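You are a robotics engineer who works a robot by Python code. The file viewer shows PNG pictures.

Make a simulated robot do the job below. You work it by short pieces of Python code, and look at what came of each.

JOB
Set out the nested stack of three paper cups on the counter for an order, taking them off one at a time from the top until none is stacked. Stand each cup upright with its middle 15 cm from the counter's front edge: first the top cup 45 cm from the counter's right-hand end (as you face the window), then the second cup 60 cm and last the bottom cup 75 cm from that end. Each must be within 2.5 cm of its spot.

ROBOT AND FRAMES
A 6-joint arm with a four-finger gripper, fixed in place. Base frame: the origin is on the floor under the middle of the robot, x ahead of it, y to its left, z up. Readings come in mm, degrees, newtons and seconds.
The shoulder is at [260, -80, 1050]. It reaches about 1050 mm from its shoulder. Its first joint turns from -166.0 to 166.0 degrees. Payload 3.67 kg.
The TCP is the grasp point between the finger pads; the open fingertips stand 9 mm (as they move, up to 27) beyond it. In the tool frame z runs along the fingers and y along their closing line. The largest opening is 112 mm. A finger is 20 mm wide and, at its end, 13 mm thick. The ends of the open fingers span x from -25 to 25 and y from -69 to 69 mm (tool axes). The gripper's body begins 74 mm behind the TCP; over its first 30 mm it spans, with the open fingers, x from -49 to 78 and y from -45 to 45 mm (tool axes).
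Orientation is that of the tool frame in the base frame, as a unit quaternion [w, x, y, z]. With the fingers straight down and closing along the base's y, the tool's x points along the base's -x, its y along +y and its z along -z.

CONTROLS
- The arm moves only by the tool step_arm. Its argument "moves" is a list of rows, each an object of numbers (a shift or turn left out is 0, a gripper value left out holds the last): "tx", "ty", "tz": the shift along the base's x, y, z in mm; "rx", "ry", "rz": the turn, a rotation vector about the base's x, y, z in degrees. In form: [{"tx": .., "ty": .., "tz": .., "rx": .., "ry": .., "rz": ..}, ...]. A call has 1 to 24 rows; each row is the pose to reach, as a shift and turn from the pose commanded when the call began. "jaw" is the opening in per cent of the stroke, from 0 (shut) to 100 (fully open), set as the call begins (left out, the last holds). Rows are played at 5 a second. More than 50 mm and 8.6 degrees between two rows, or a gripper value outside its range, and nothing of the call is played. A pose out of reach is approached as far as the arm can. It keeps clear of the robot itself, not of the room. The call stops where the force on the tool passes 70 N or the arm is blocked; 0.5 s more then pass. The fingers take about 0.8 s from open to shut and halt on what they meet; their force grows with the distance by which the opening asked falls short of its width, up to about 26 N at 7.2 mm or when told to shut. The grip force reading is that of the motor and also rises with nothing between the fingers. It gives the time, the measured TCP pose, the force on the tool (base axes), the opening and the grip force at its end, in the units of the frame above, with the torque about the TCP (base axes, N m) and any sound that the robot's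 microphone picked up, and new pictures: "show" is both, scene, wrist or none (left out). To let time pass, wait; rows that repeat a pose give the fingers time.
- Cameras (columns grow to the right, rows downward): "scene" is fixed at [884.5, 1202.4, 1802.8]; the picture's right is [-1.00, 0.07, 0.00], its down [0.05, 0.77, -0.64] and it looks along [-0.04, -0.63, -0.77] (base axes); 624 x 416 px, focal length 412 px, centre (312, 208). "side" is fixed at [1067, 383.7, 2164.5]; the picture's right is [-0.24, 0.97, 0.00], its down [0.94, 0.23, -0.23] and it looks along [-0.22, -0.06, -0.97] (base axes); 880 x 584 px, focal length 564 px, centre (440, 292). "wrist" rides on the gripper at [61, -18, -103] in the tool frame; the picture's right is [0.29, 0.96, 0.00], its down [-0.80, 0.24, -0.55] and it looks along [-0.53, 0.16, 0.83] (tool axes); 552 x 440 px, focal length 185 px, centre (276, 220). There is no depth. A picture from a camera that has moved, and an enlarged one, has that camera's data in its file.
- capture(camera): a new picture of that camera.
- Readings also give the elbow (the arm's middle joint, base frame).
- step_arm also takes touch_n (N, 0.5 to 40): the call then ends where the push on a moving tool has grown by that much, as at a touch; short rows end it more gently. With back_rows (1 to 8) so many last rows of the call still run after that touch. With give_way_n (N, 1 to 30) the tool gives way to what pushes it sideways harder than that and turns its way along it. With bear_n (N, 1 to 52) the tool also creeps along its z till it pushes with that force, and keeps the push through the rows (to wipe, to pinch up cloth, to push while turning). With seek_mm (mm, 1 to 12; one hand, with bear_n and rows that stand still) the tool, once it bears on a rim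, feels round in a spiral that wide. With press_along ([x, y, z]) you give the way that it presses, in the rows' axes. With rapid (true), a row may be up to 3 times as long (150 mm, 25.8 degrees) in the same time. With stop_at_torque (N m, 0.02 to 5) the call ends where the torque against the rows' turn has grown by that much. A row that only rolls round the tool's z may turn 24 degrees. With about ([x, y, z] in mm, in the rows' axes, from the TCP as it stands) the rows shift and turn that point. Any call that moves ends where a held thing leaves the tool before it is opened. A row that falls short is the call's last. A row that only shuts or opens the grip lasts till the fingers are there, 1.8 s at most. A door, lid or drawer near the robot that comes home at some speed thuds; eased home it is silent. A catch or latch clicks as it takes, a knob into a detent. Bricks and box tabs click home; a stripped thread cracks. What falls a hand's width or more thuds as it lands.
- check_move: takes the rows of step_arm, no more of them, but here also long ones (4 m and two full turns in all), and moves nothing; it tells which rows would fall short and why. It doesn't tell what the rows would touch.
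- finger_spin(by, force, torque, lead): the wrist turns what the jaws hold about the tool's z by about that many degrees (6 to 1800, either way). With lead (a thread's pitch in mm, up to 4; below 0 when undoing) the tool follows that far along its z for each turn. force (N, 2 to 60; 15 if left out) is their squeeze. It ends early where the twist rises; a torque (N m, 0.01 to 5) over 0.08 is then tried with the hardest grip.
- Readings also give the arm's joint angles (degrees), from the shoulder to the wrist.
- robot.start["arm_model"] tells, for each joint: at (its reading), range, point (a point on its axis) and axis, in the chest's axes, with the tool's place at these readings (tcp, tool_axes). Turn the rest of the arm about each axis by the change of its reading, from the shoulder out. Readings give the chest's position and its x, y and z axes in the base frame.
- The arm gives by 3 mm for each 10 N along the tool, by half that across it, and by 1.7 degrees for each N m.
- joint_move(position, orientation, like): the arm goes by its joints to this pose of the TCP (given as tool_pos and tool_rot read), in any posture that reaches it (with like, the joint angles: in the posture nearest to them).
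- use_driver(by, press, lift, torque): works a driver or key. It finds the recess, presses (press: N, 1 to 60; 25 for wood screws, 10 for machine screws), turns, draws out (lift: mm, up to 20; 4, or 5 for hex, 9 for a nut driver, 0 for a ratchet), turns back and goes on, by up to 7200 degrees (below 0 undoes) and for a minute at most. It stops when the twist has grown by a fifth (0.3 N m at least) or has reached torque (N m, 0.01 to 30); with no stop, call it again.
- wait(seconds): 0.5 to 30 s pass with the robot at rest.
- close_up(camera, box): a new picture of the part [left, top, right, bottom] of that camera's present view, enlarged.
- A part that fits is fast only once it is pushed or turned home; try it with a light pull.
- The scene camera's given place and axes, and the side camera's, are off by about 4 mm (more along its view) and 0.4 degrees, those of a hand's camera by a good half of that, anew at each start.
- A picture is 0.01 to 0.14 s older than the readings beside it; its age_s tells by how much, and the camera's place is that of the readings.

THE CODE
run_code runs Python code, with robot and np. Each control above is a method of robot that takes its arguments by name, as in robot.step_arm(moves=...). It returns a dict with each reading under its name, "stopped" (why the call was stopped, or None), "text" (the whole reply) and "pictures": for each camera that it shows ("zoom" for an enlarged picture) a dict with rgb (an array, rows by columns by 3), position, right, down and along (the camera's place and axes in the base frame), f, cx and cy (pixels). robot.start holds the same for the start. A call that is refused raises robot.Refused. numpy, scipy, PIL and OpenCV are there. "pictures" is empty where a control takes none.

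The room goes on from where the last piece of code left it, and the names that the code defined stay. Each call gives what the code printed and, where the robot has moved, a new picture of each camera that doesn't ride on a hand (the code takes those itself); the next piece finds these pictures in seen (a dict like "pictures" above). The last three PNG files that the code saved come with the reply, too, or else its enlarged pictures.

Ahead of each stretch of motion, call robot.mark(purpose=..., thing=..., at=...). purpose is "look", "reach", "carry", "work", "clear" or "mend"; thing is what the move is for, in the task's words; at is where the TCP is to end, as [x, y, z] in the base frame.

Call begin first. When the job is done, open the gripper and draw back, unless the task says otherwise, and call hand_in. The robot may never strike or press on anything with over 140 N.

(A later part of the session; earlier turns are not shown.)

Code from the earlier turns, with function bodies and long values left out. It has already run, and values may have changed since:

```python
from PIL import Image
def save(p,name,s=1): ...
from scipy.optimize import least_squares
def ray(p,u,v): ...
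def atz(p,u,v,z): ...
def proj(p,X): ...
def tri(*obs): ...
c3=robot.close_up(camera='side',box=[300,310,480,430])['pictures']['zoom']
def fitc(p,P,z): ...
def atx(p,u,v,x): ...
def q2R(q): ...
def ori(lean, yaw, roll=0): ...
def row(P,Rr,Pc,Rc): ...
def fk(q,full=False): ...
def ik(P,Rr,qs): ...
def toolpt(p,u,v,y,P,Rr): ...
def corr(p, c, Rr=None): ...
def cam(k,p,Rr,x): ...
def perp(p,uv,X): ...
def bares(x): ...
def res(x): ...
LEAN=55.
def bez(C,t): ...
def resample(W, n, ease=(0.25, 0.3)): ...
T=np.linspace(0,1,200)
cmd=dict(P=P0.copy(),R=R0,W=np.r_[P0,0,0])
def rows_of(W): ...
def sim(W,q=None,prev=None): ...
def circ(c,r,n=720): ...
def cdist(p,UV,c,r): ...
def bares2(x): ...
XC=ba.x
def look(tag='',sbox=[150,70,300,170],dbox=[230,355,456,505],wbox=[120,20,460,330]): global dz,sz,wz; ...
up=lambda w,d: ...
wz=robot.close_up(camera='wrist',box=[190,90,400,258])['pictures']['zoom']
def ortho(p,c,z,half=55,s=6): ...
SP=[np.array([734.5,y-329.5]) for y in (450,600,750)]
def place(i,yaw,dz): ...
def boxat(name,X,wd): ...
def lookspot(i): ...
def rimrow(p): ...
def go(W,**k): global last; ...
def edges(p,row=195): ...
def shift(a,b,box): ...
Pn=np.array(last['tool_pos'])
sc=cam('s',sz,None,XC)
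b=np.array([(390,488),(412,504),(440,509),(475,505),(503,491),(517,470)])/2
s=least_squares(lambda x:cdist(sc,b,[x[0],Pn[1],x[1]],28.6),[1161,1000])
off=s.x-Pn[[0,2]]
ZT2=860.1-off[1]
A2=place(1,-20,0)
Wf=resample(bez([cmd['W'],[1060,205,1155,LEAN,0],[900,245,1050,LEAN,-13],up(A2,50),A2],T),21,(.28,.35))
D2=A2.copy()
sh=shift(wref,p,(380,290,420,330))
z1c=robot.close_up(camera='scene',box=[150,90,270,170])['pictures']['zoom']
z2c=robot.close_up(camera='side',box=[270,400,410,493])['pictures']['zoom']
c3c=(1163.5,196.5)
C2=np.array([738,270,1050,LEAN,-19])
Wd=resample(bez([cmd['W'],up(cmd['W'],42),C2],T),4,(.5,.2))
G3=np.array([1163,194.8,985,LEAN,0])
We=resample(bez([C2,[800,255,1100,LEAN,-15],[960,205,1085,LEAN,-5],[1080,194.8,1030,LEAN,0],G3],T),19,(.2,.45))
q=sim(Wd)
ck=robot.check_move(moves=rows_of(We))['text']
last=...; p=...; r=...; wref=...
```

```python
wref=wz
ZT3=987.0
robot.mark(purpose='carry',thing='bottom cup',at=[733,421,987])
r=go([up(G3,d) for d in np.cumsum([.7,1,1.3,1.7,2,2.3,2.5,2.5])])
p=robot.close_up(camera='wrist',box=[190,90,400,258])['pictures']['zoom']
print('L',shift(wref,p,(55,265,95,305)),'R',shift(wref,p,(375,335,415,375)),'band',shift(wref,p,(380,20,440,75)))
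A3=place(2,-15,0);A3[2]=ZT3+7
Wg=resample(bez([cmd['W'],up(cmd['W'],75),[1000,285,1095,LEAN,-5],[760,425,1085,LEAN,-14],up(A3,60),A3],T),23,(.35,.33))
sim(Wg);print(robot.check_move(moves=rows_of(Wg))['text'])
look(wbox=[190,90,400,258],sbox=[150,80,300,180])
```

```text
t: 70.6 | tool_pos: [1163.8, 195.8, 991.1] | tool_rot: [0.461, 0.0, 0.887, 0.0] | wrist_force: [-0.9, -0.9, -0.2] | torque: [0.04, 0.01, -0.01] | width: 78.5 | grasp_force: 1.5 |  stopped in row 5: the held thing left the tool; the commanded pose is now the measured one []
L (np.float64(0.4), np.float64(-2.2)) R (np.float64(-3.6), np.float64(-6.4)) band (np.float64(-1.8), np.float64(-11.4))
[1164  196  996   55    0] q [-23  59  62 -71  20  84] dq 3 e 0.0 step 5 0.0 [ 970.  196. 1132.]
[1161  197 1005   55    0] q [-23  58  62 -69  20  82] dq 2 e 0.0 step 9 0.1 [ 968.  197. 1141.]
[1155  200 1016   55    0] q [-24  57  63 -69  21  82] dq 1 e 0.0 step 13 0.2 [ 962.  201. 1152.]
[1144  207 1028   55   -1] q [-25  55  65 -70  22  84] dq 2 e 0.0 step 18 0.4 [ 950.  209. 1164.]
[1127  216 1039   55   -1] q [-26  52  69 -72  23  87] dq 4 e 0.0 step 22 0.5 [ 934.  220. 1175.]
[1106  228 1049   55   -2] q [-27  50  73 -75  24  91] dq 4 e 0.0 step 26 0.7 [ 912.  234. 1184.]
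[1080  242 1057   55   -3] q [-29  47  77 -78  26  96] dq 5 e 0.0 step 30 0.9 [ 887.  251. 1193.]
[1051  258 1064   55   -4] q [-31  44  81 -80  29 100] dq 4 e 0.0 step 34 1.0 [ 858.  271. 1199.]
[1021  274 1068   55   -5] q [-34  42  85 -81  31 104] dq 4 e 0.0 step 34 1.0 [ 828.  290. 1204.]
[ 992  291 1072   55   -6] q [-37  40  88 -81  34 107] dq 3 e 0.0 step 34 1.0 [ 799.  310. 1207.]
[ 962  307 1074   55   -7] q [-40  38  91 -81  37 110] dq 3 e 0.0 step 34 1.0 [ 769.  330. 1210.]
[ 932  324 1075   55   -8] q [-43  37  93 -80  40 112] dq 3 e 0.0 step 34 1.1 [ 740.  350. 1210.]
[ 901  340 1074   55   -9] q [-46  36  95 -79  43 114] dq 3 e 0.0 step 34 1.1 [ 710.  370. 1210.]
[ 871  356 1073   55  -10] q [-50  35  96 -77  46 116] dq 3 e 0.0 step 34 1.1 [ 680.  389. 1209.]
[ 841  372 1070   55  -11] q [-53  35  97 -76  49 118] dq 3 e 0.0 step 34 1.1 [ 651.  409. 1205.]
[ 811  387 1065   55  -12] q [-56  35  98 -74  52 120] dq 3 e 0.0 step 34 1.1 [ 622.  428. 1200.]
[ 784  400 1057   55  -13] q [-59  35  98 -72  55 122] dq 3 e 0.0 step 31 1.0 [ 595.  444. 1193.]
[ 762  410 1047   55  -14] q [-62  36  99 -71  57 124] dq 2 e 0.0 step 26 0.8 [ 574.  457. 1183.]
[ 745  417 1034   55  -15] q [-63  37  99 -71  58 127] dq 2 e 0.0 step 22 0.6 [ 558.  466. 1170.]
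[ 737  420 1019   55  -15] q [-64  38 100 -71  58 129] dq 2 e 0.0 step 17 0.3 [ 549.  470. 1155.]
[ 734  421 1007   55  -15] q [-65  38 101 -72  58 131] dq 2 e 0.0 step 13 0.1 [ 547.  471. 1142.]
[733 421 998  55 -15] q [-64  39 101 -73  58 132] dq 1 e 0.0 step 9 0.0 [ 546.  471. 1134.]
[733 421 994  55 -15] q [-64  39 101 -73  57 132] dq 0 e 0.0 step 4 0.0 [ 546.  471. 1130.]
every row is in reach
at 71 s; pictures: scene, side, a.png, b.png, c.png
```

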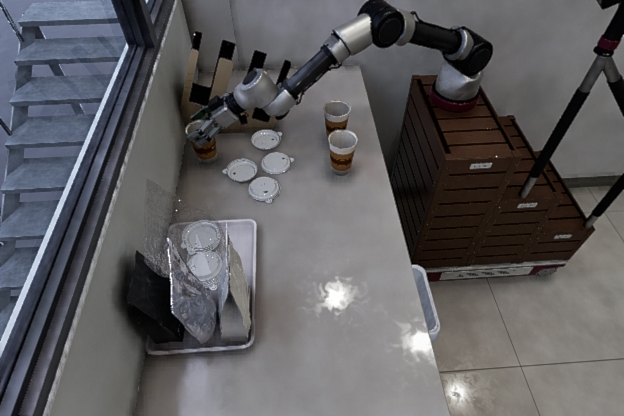

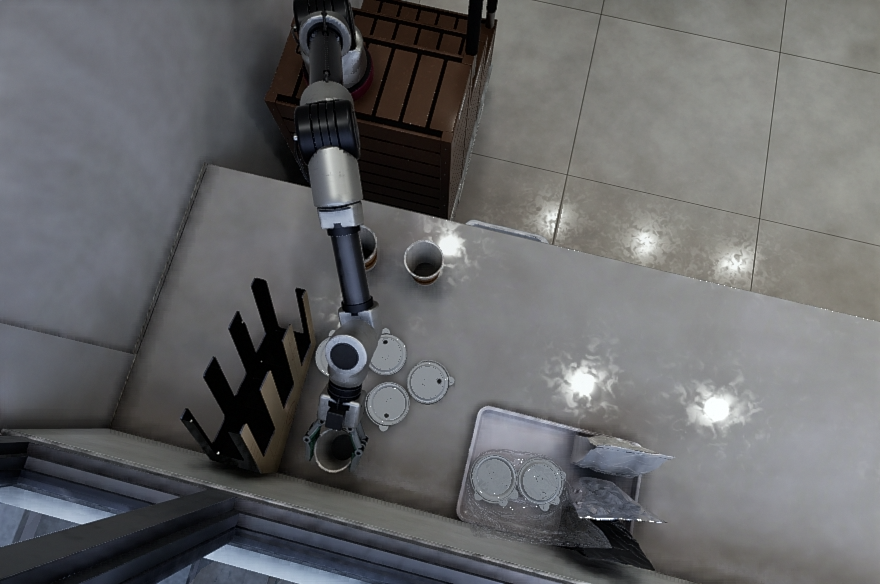

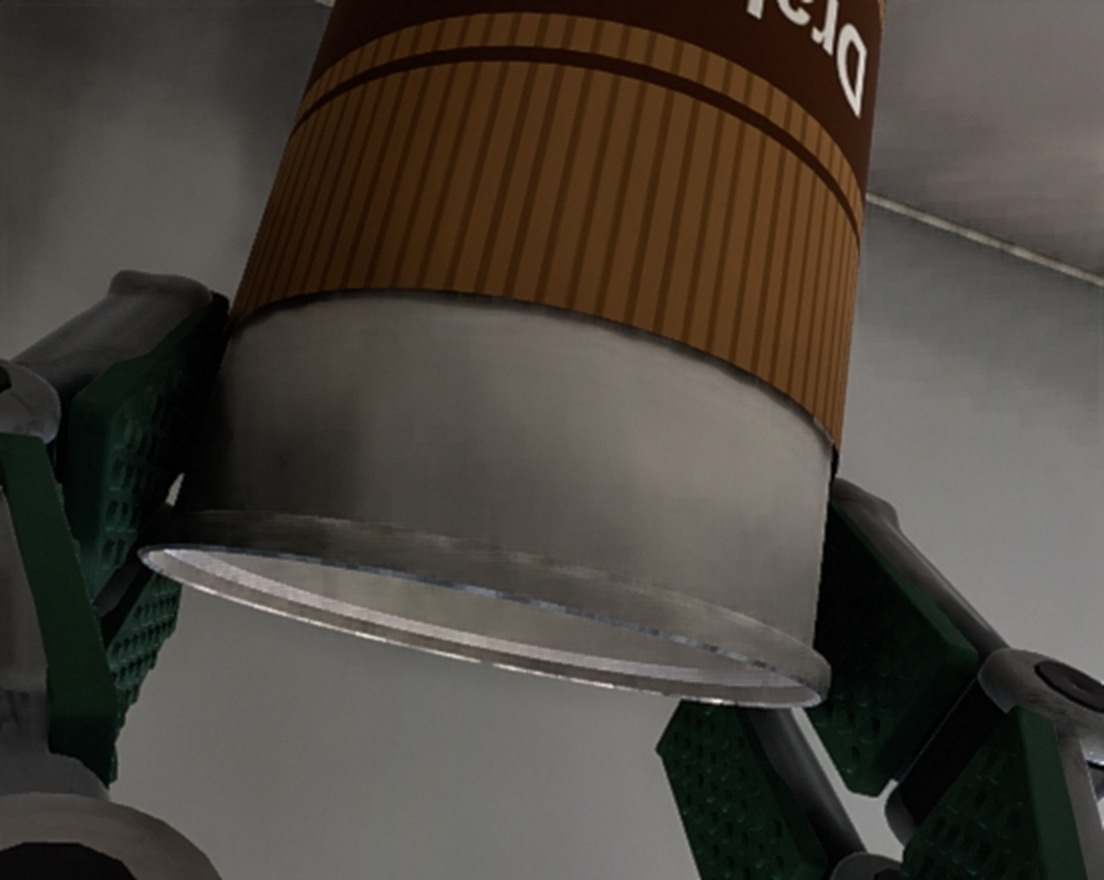

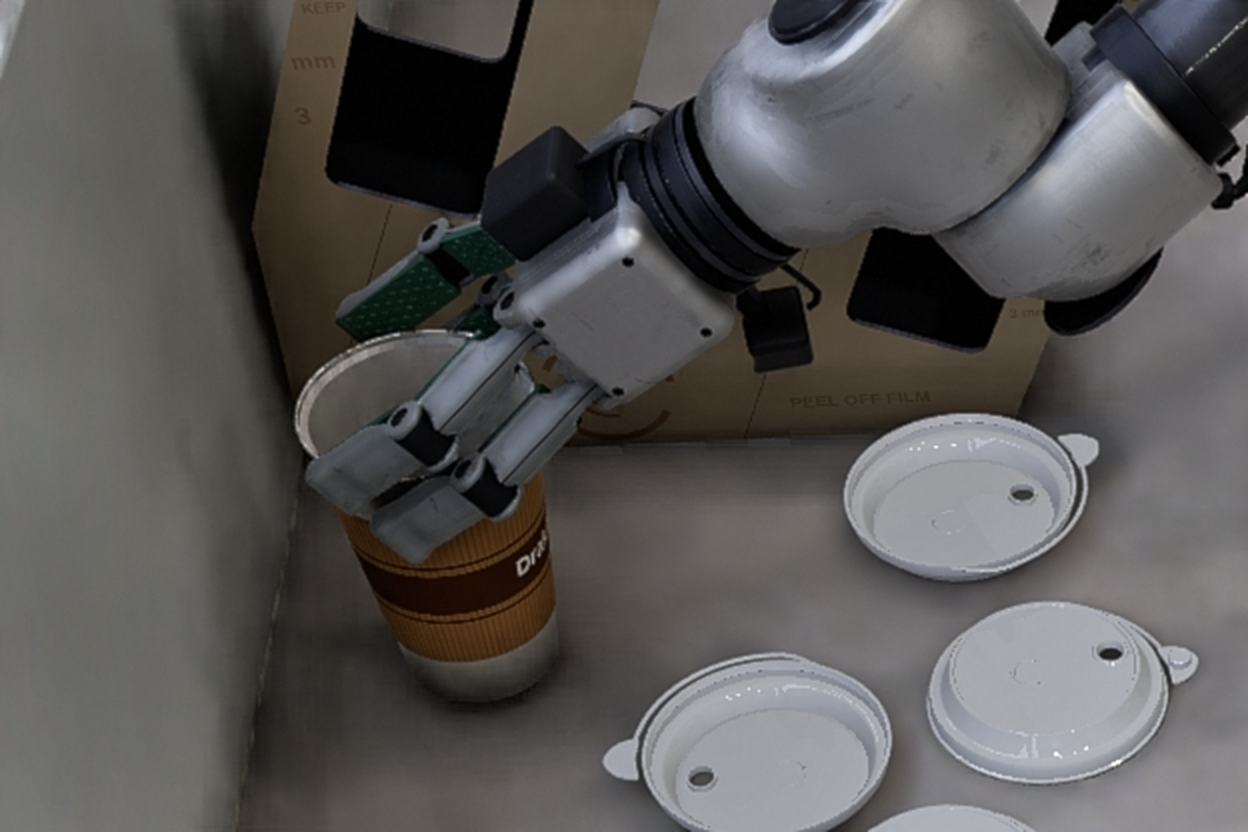

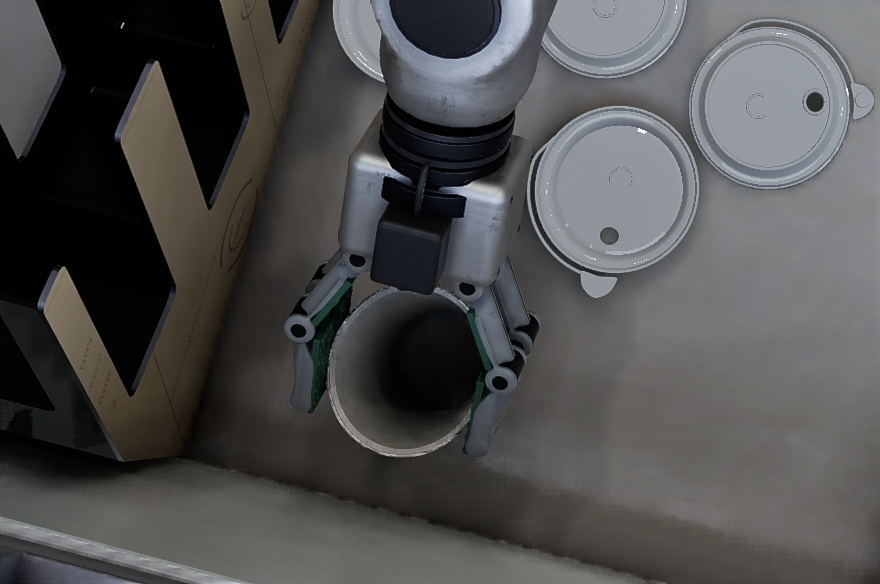

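```python
wref=wz
def slip():
    p=robot.close_up(camera='wrist',box=[190,90,400,258])['pictures']['zoom']
    return [tuple(float(v) for v in shift(wref,p,b)) for b in ((66,265,110,295),(385,325,420,358),(375,15,440,65))]
for i in range(5):
    r=robot.wait(seconds=.5);last=r
    print(r['t'],r['width'],r['grasp_force'],r['mean force'],slip())
look(wbox=[190,90,400,258],sbox=[150,80,300,180],dbox=[270,400,410,493])
```

```text
71.1 78.5 1.0 [0.29, 0.08, 0.13] [(-0.2, -0.1), (-0.1, -0.1), (0.1, 0.1)]
71.6 78.5 1.8 [0.21, 0.42, -0.4] [(-0.2, -0.2), (0.1, 0.1), (-0.1, -0.2)]
72.1 78.5 1.6 [0.01, 0.54, -0.23] [(-0.2, -0.2), (0.1, 0.1), (-0.1, -0.2)]
72.6 78.5 1.2 [0.07, -0.04, -0.22] [(-0.2, -0.2), (0.1, 0.1), (-0.1, -0.2)]
73.1 78.5 1.1 [-0.17, 0.15, 0.25] [(-0.2, -0.2), (0.1, 0.1), (-0.1, -0.2)]
at 73 s; pictures: scene, side, a.png, b.png, c.png
```

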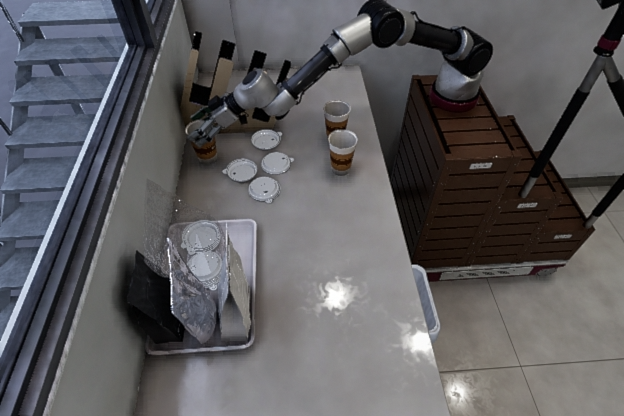

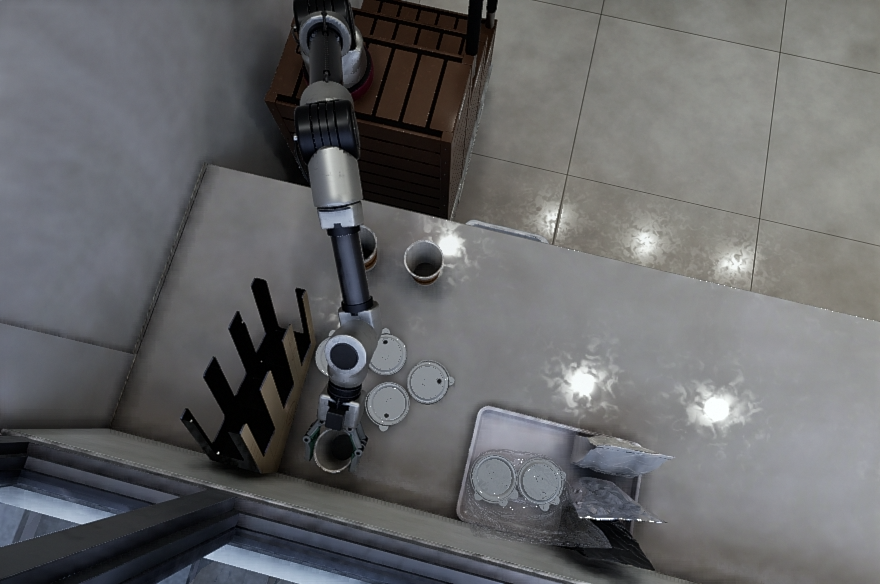

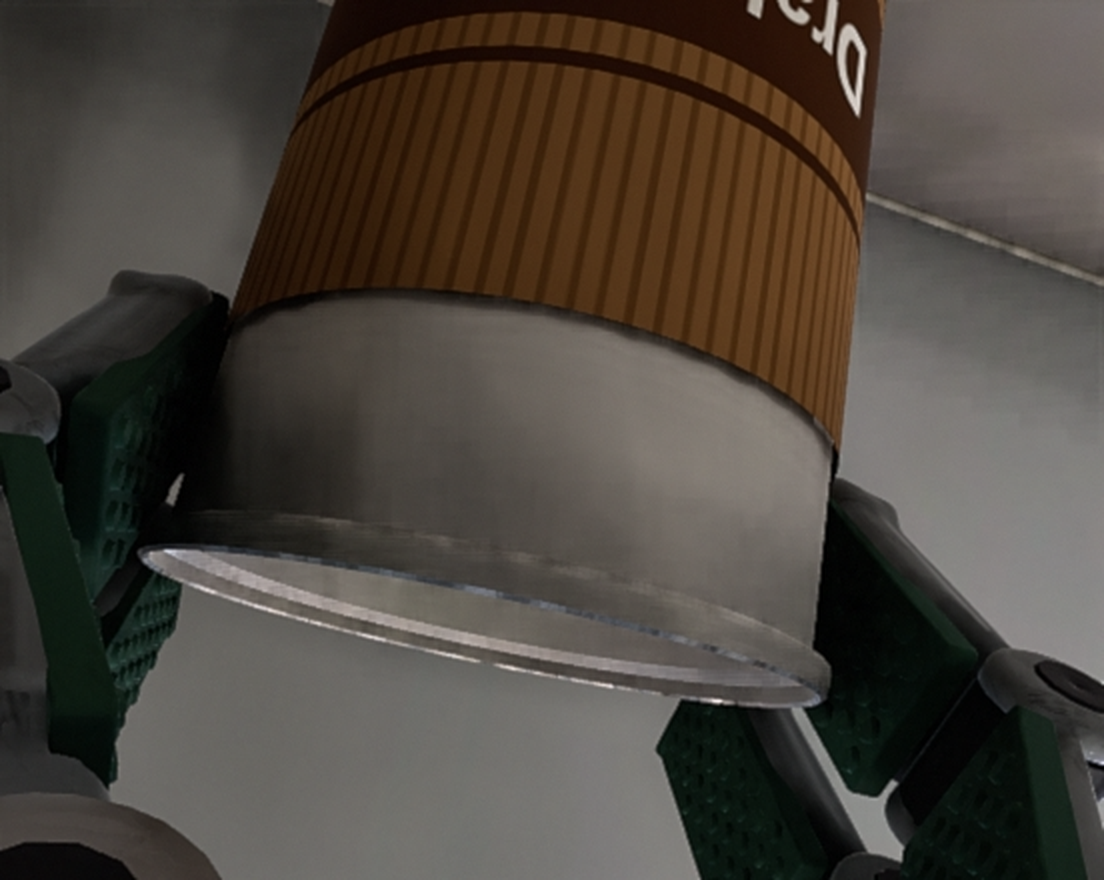

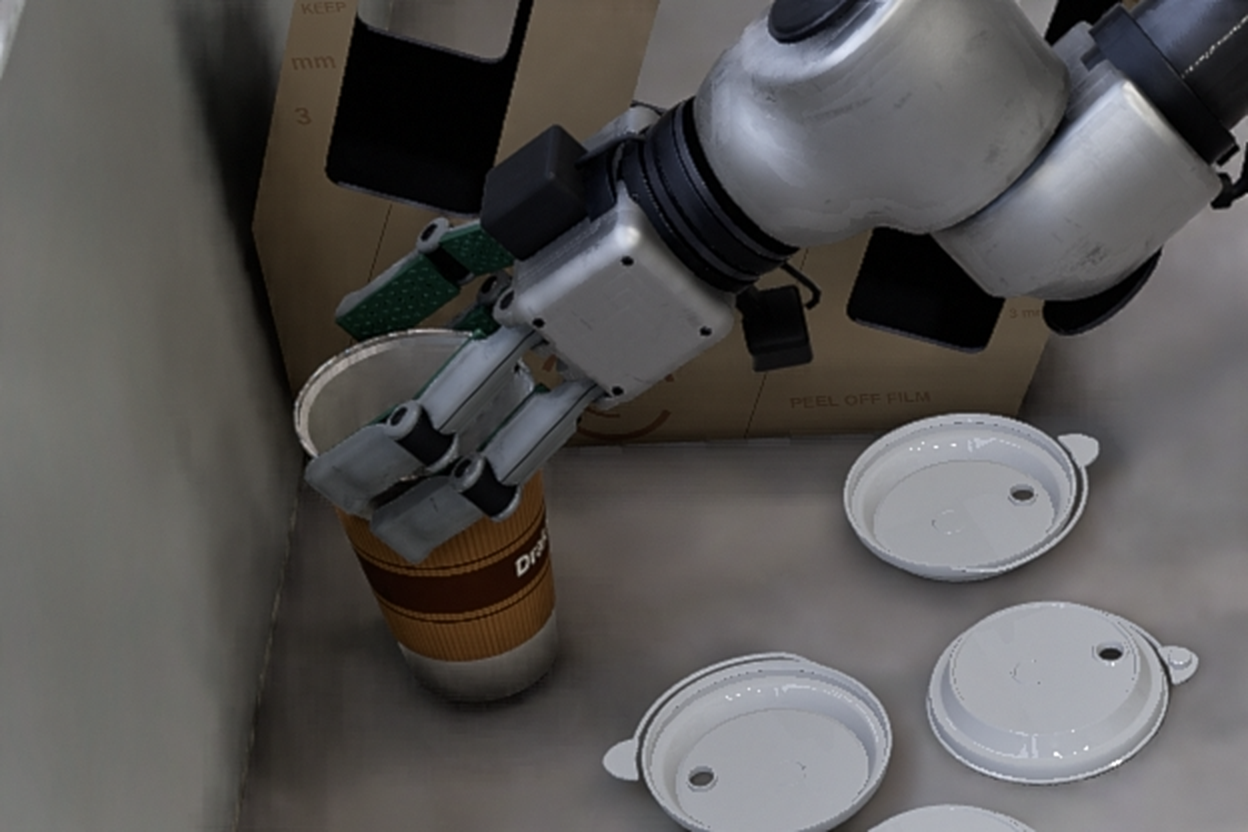

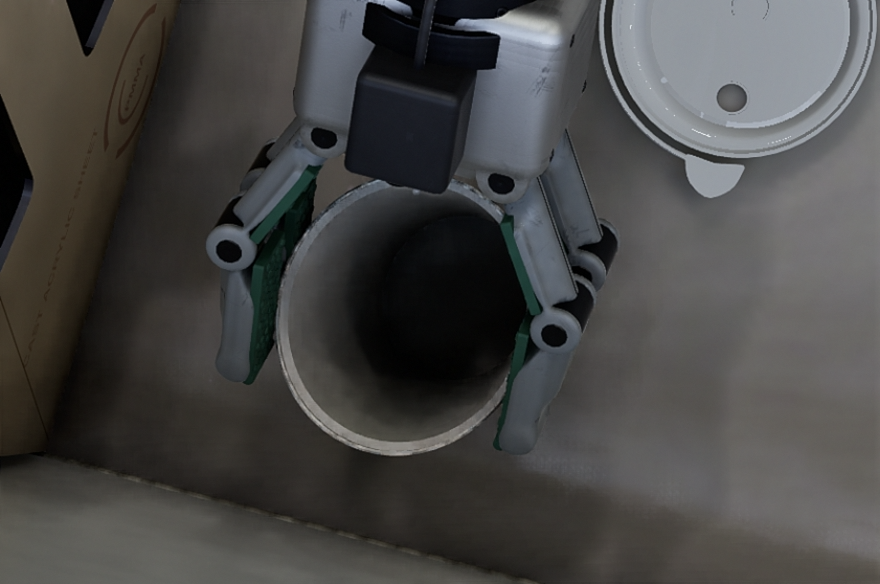

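```python
robot.mark(purpose='carry',thing='bottom cup',at=[734,421,988])
w0=cmd['W'].copy()
r=go([up(w0,d) for d in np.cumsum([1,1.5,2,2.5,3,3.5,4,3.5])])
sl=slip();print(sl)
ZT3=988.
A3=place(2,-15,0);A3[2]=ZT3+7;A3[0]+=2
Wg=resample(bez([cmd['W'],cmd['W']+[-25,15,32,0,0],[1000,300,1042,LEAN,-5],[790,440,1040,LEAN,-14],up(A3,40),A3],T),22,(.35,.35))
sim(Wg);ck=robot.check_move(moves=rows_of(Wg))['text'];print(ck)
if not r['stopped'] and np.abs(sl).max()<1 and r['width']>=78.4 and ck.startswith('every'):
    r=go(Wg);print(slip())
    lookspot(2)
else:
    look(wbox=[190,90,400,258],sbox=[150,80,300,180],dbox=[270,400,410,493])
```

```text
t: 75.1 | tool_pos: [1162.3, 195.4, 1012.6] | tool_rot: [0.461, -0.001, 0.887, -0.001] | wrist_force: [0.2, -0.1, -0.7] | torque: [-0.02, 0.0, -0.03] | width: 78.5 | grasp_force: 1.2 |  None []
[(-0.2, -0.2), (0.1, 0.1), (-0.1, -0.2)]
[1161  198 1015   55    0] q [-24  58  61 -67  21  79] dq 1 e 0.0 step 5 0.0 [ 967.  198. 1151.]
[1154  202 1020   55    0] q [-24  57  63 -68  21  81] dq 2 e 0.0 step 9 0.1 [ 960.  202. 1156.]
[1143  209 1024   55    0] q [-25  55  65 -71  21  85] dq 4 e 0.0 step 13 0.3 [ 950.  210. 1160.]
[1128  218 1028   55   -1] q [-25  53  69 -75  22  89] dq 5 e 0.0 step 18 0.4 [ 935.  221. 1164.]
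[1110  230 1031   55   -1] q [-27  51  72 -78  23  94] dq 5 e 0.0 step 22 0.6 [ 916.  235. 1167.]
[1088  244 1034   55   -2] q [-28  49  76 -81  25  99] dq 5 e 0.0 step 26 0.8 [ 894.  251. 1170.]
[1062  260 1036   55   -3] q [-31  47  80 -84  27 104] dq 5 e 0.0 step 31 0.9 [ 868.  271. 1172.]
[1034  278 1037   55   -4] q [-33  45  84 -85  30 108] dq 4 e 0.0 step 33 1.0 [ 840.  292. 1173.]
[1005  295 1038   55   -5] q [-36  43  87 -85  33 111] dq 3 e 0.0 step 33 1.1 [ 812.  312. 1174.]
[ 977  312 1039   55   -6] q [-39  42  89 -85  36 113] dq 3 e 0.0 step 33 1.1 [ 784.  333. 1174.]
[ 948  329 1039   55   -7] q [-42  41  91 -84  39 116] dq 3 e 0.0 step 33 1.1 [ 756.  353. 1174.]
[ 919  345 1038   55   -8] q [-45  40  93 -82  42 117] dq 3 e 0.0 step 33 1.1 [ 727.  374. 1174.]
[ 890  361 1038   55  -10] q [-48  39  94 -81  45 119] dq 3 e 0.0 step 33 1.1 [ 699.  393. 1173.]
[ 860  376 1036   55  -11] q [-51  39  96 -79  48 121] dq 3 e 0.0 step 33 1.1 [ 670.  412. 1172.]
[ 831  391 1034   55  -12] q [-55  38  96 -77  51 122] dq 3 e 0.0 step 33 1.1 [ 641.  430. 1170.]
[ 804  403 1032   55  -13] q [-58  38  97 -75  53 124] dq 3 e 0.0 step 30 1.0 [ 615.  445. 1167.]
[ 780  412 1028   55  -14] q [-60  38  98 -73  55 125] dq 2 e 0.0 step 25 0.8 [ 592.  457. 1163.]
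[ 761  418 1023   55  -14] q [-62  38  98 -72  57 127] dq 2 e 0.0 step 21 0.7 [ 573.  465. 1158.]
[ 746  421 1016   55  -15] q [-63  38  99 -72  58 129] dq 2 e 0.0 step 17 0.5 [ 559.  470. 1151.]
[ 738  421 1007   55  -15] q [-64  39 100 -72  58 130] dq 2 e 0.0 step 12 0.2 [ 550.  471. 1142.]
[735 421 999  55 -15] q [-64  39 101 -73  58 131] dq 1 e 0.0 step 8 0.1 [ 548.  471. 1134.]
[735 421 995  55 -15] q [-64  39 101 -73  57 132] dq 0 e 0.0 step 4 0.0 [ 548.  471. 1131.]
every row is in reach
t: 79.9 | tool_pos: [733.4, 420.1, 995.6] | tool_rot: [0.459, 0.116, 0.879, -0.061] | wrist_force: [0.8, -0.1, -0.1] | torque: [-0.02, -0.02, 0.01] | width: 78.5 | grasp_force: 1.8 |  None []
[(-0.2, -0.2), (-0.2, -0.2), (-0.2, -0.6)]
at 80 s; pictures: scene, side, a.png, b.png, c.png
```

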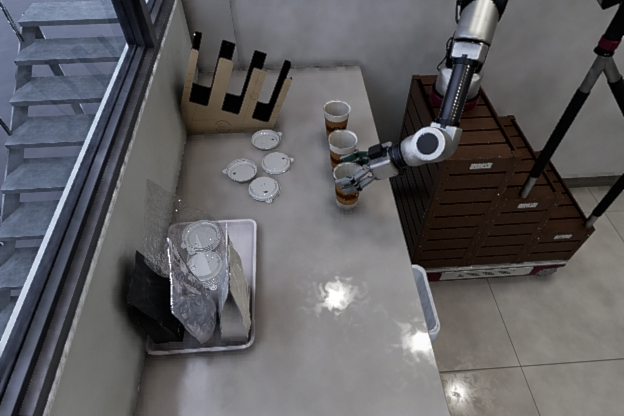

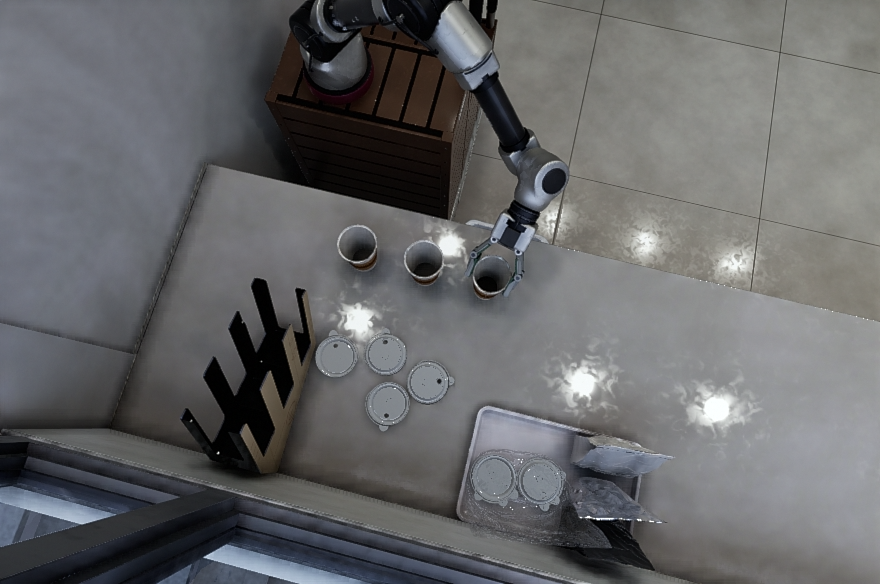

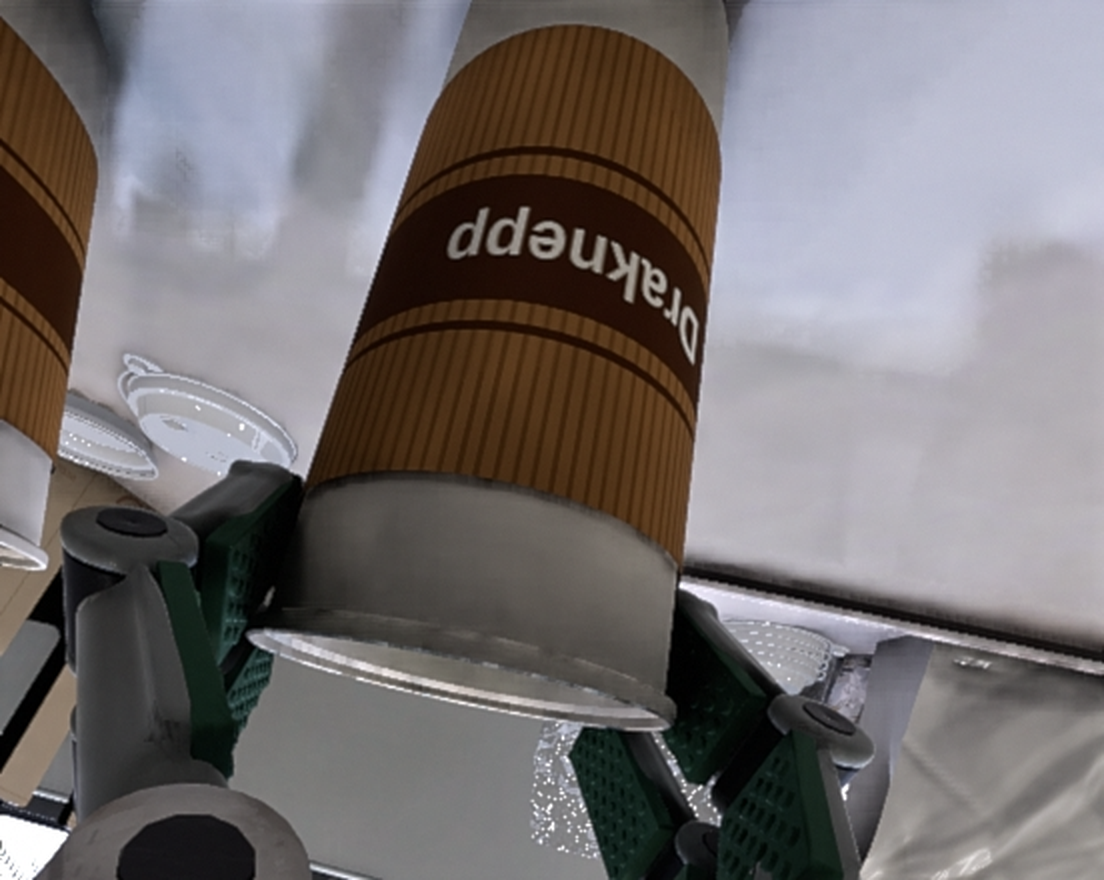

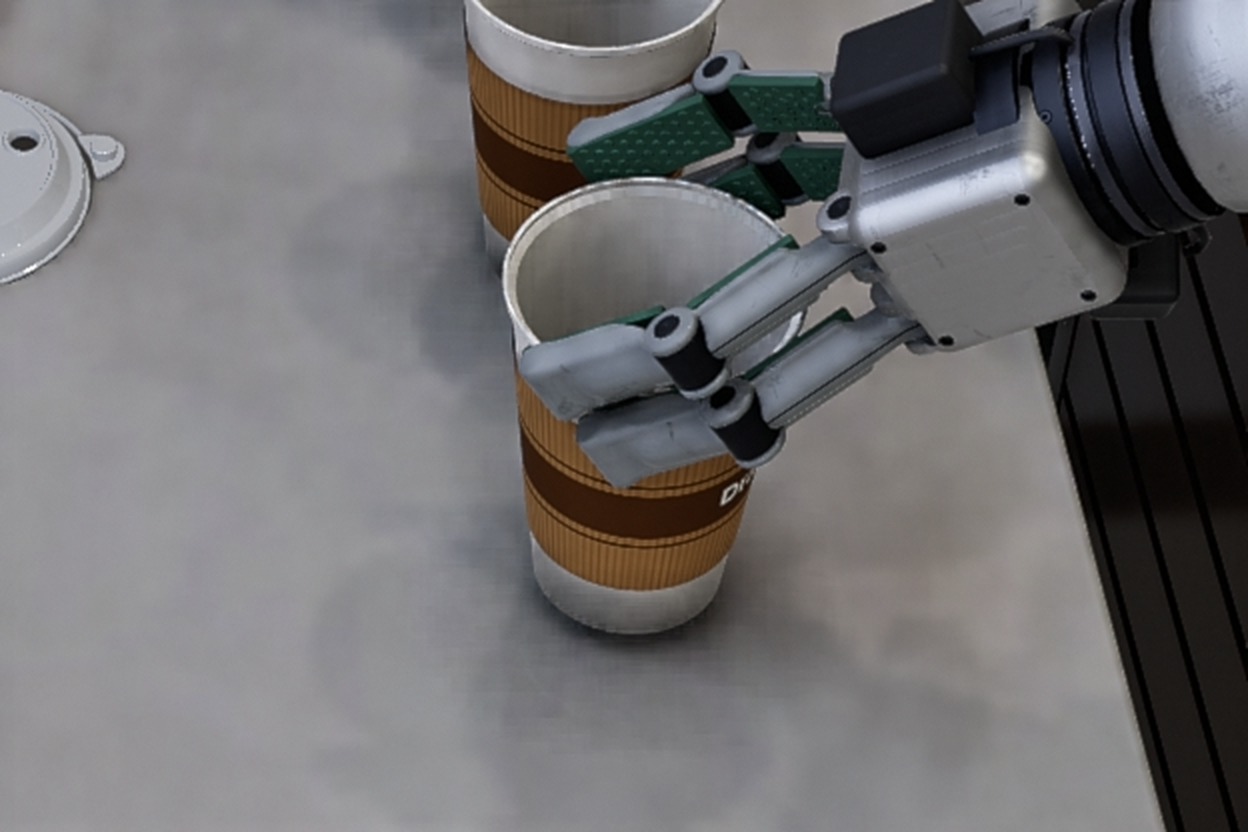

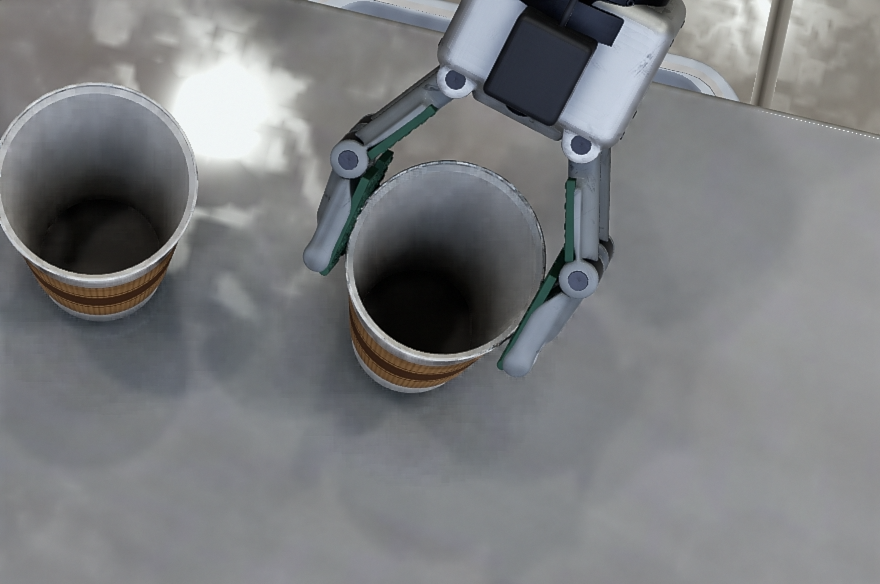

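```python
D3=A3.copy();D3[2]=ZT3-2
r=go(resample(bez([cmd['W'],D3],T),4,(.1,.7)),touch_n=1.5)
sl=slip();print(sl)
if r['stopped'] or sl[1][1]>1.5 or r['wrist_force'][2]>1:
    E=np.array([680,435,1120,LEAN,-15])
    robot.mark(purpose='clear',thing='bottom cup',at=E[:3].tolist())
    r=go([cmd['W']],jaw=100)
    Wh=resample(bez([cmd['W'],E],T),7,(.45,.4))
    ck=robot.check_move(moves=rows_of(Wh))['text'];print(ck)
    if r['width']>108 and ck.startswith('every'): r=go(Wh)
ims=[]
for i in range(3):
    k=robot.close_up(camera='side',box=boxat('side',[*SP[i],987],150))['pictures']['zoom']
    ims.append(ortho(cam('d',k,None,XC),SP[i],987))
Image.fromarray(np.concatenate(ims,1)).save('a.png')
save(robot.close_up(camera='scene',box=[200,80,440,240])['pictures']['zoom'],'b.png',2)
c3b=robot.close_up(camera='side',box=[300,310,480,430])['pictures']['zoom']
Image.fromarray(((c3b['rgb'].astype(int)+c3['rgb'])//2).astype(np.uint8)).save('c.png')
```

```text
t: 81.3 | tool_pos: [732.8, 421.5, 987.5] | tool_rot: [0.458, 0.116, 0.879, -0.061] | wrist_force: [-1.2, 0.3, -1.0] | torque: [0.01, 0.0, -0.04] | width: 78.5 | grasp_force: 1.3 |  stopped in row 4: the force on the tool changed by as much as was asked; the commanded pose now lies on the row's line, as far along as the tool got []
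[(-0.8, 1.8), (0.4, 0.4), (-2.2, -1.3)]
t: 82.3 | tool_pos: [732.7, 421.6, 987.6] | tool_rot: [0.458, 0.116, 0.879, -0.062] | wrist_force: [0.6, -0.5, -0.2] | mean force: [0.31, 0.12, -0.04] | torque: [0.0, 0.0, -0.01] | width: 112.0 | grasp_force: 0.0 |  None []
every row is in reach
t: 84.2 | tool_pos: [678.2, 434.9, 1120.3] | tool_rot: [0.458, 0.116, 0.879, -0.062] | wrist_force: [0.3, -0.1, 0.5] | torque: [-0.01, 0.03, 0.0] | width: 112.0 | grasp_force: 0.1 |  None []
at 84 s; pictures: scene, side, a.png, b.png, c.png
```

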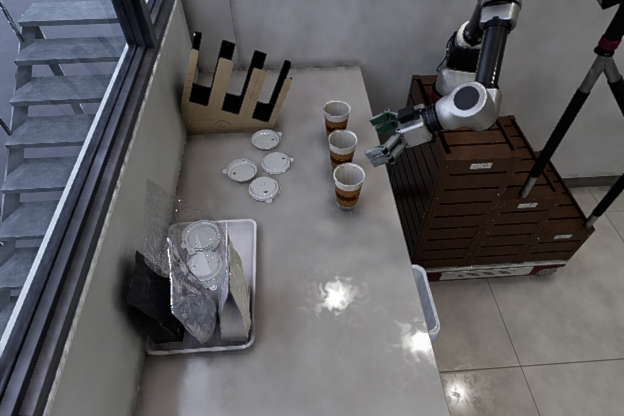

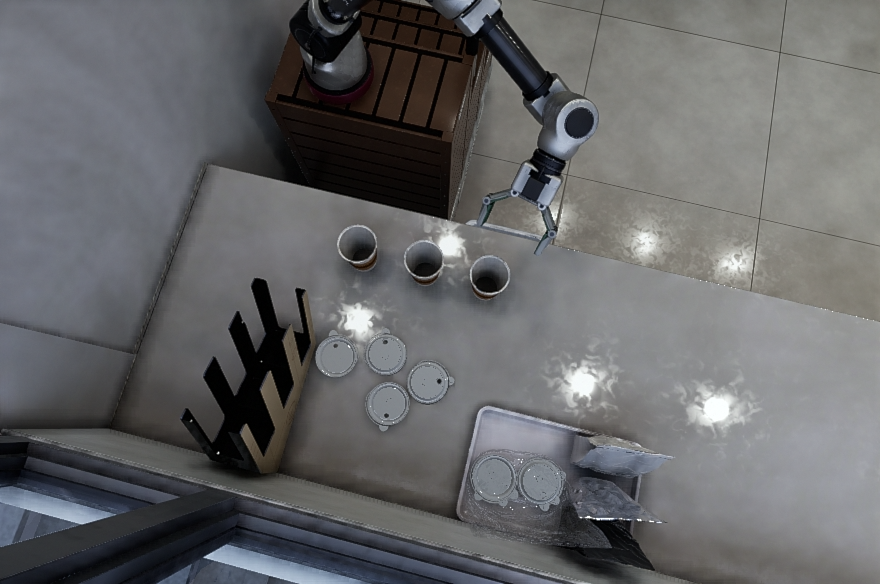

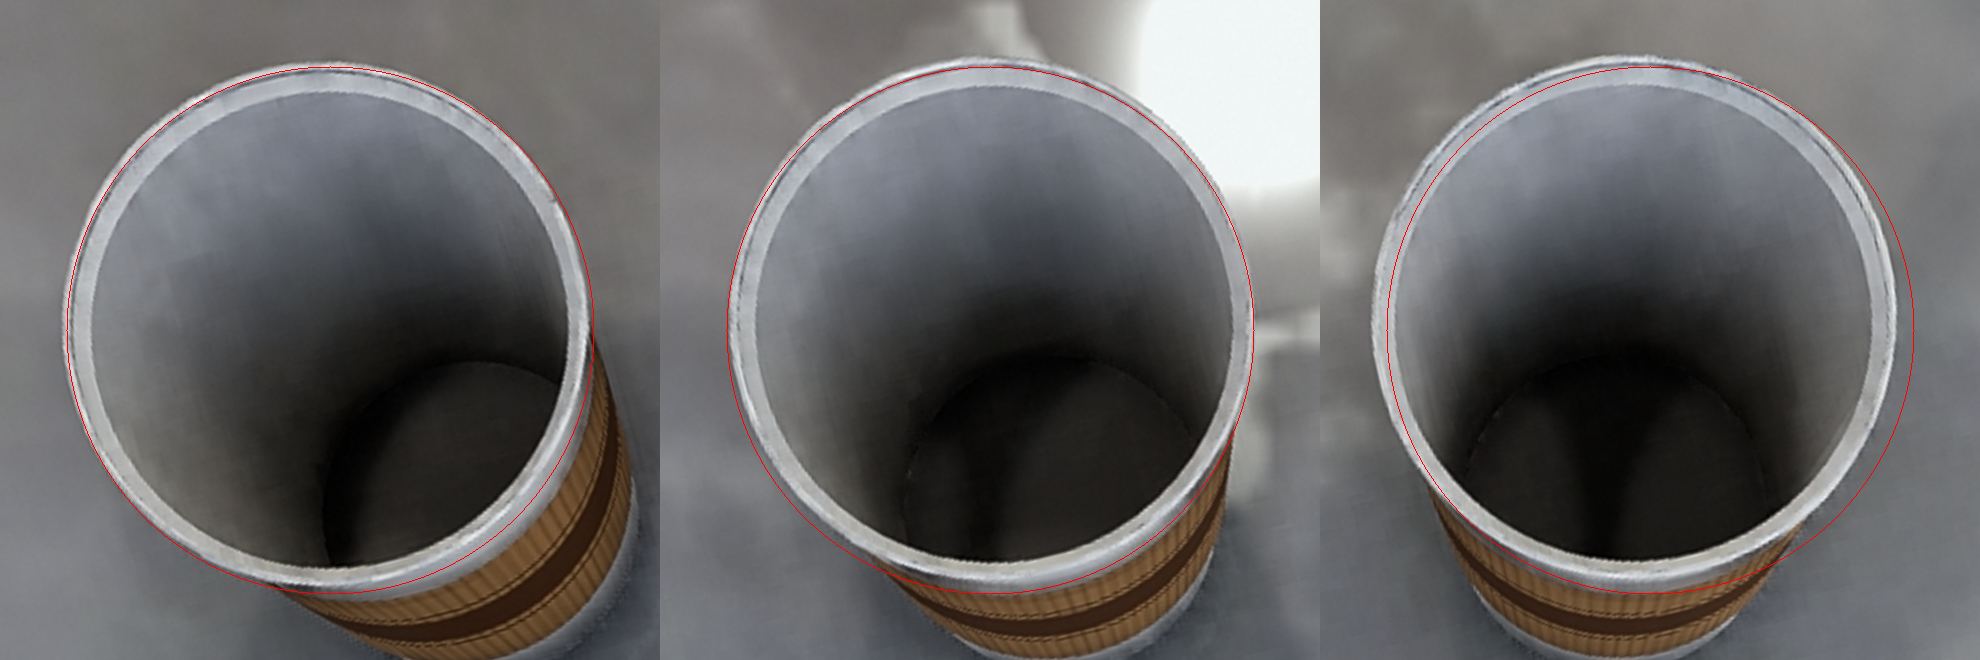

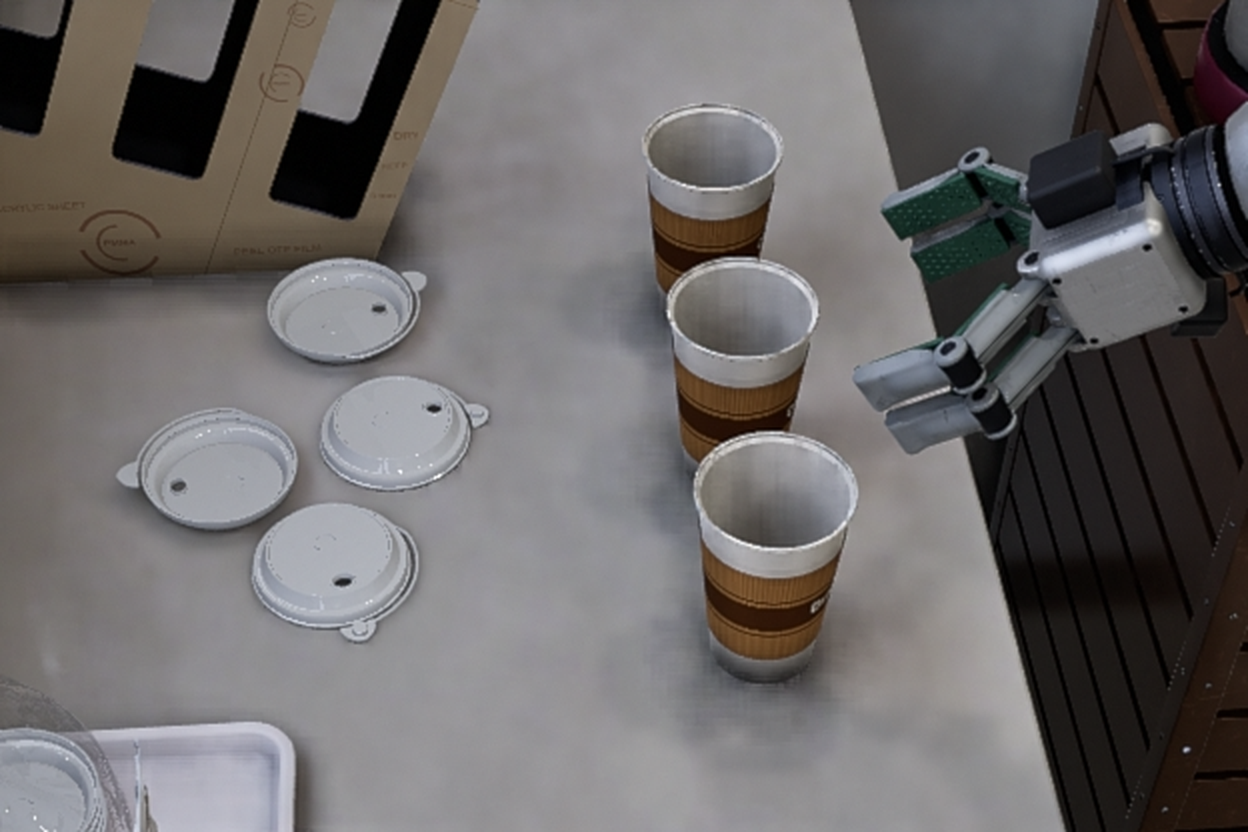

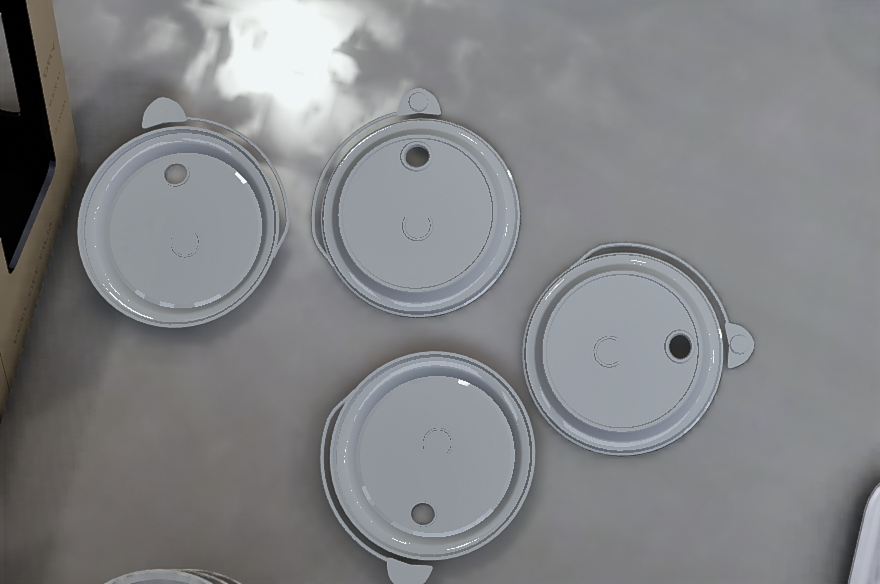

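Request:
hand_in()

```text
Handed in.
```

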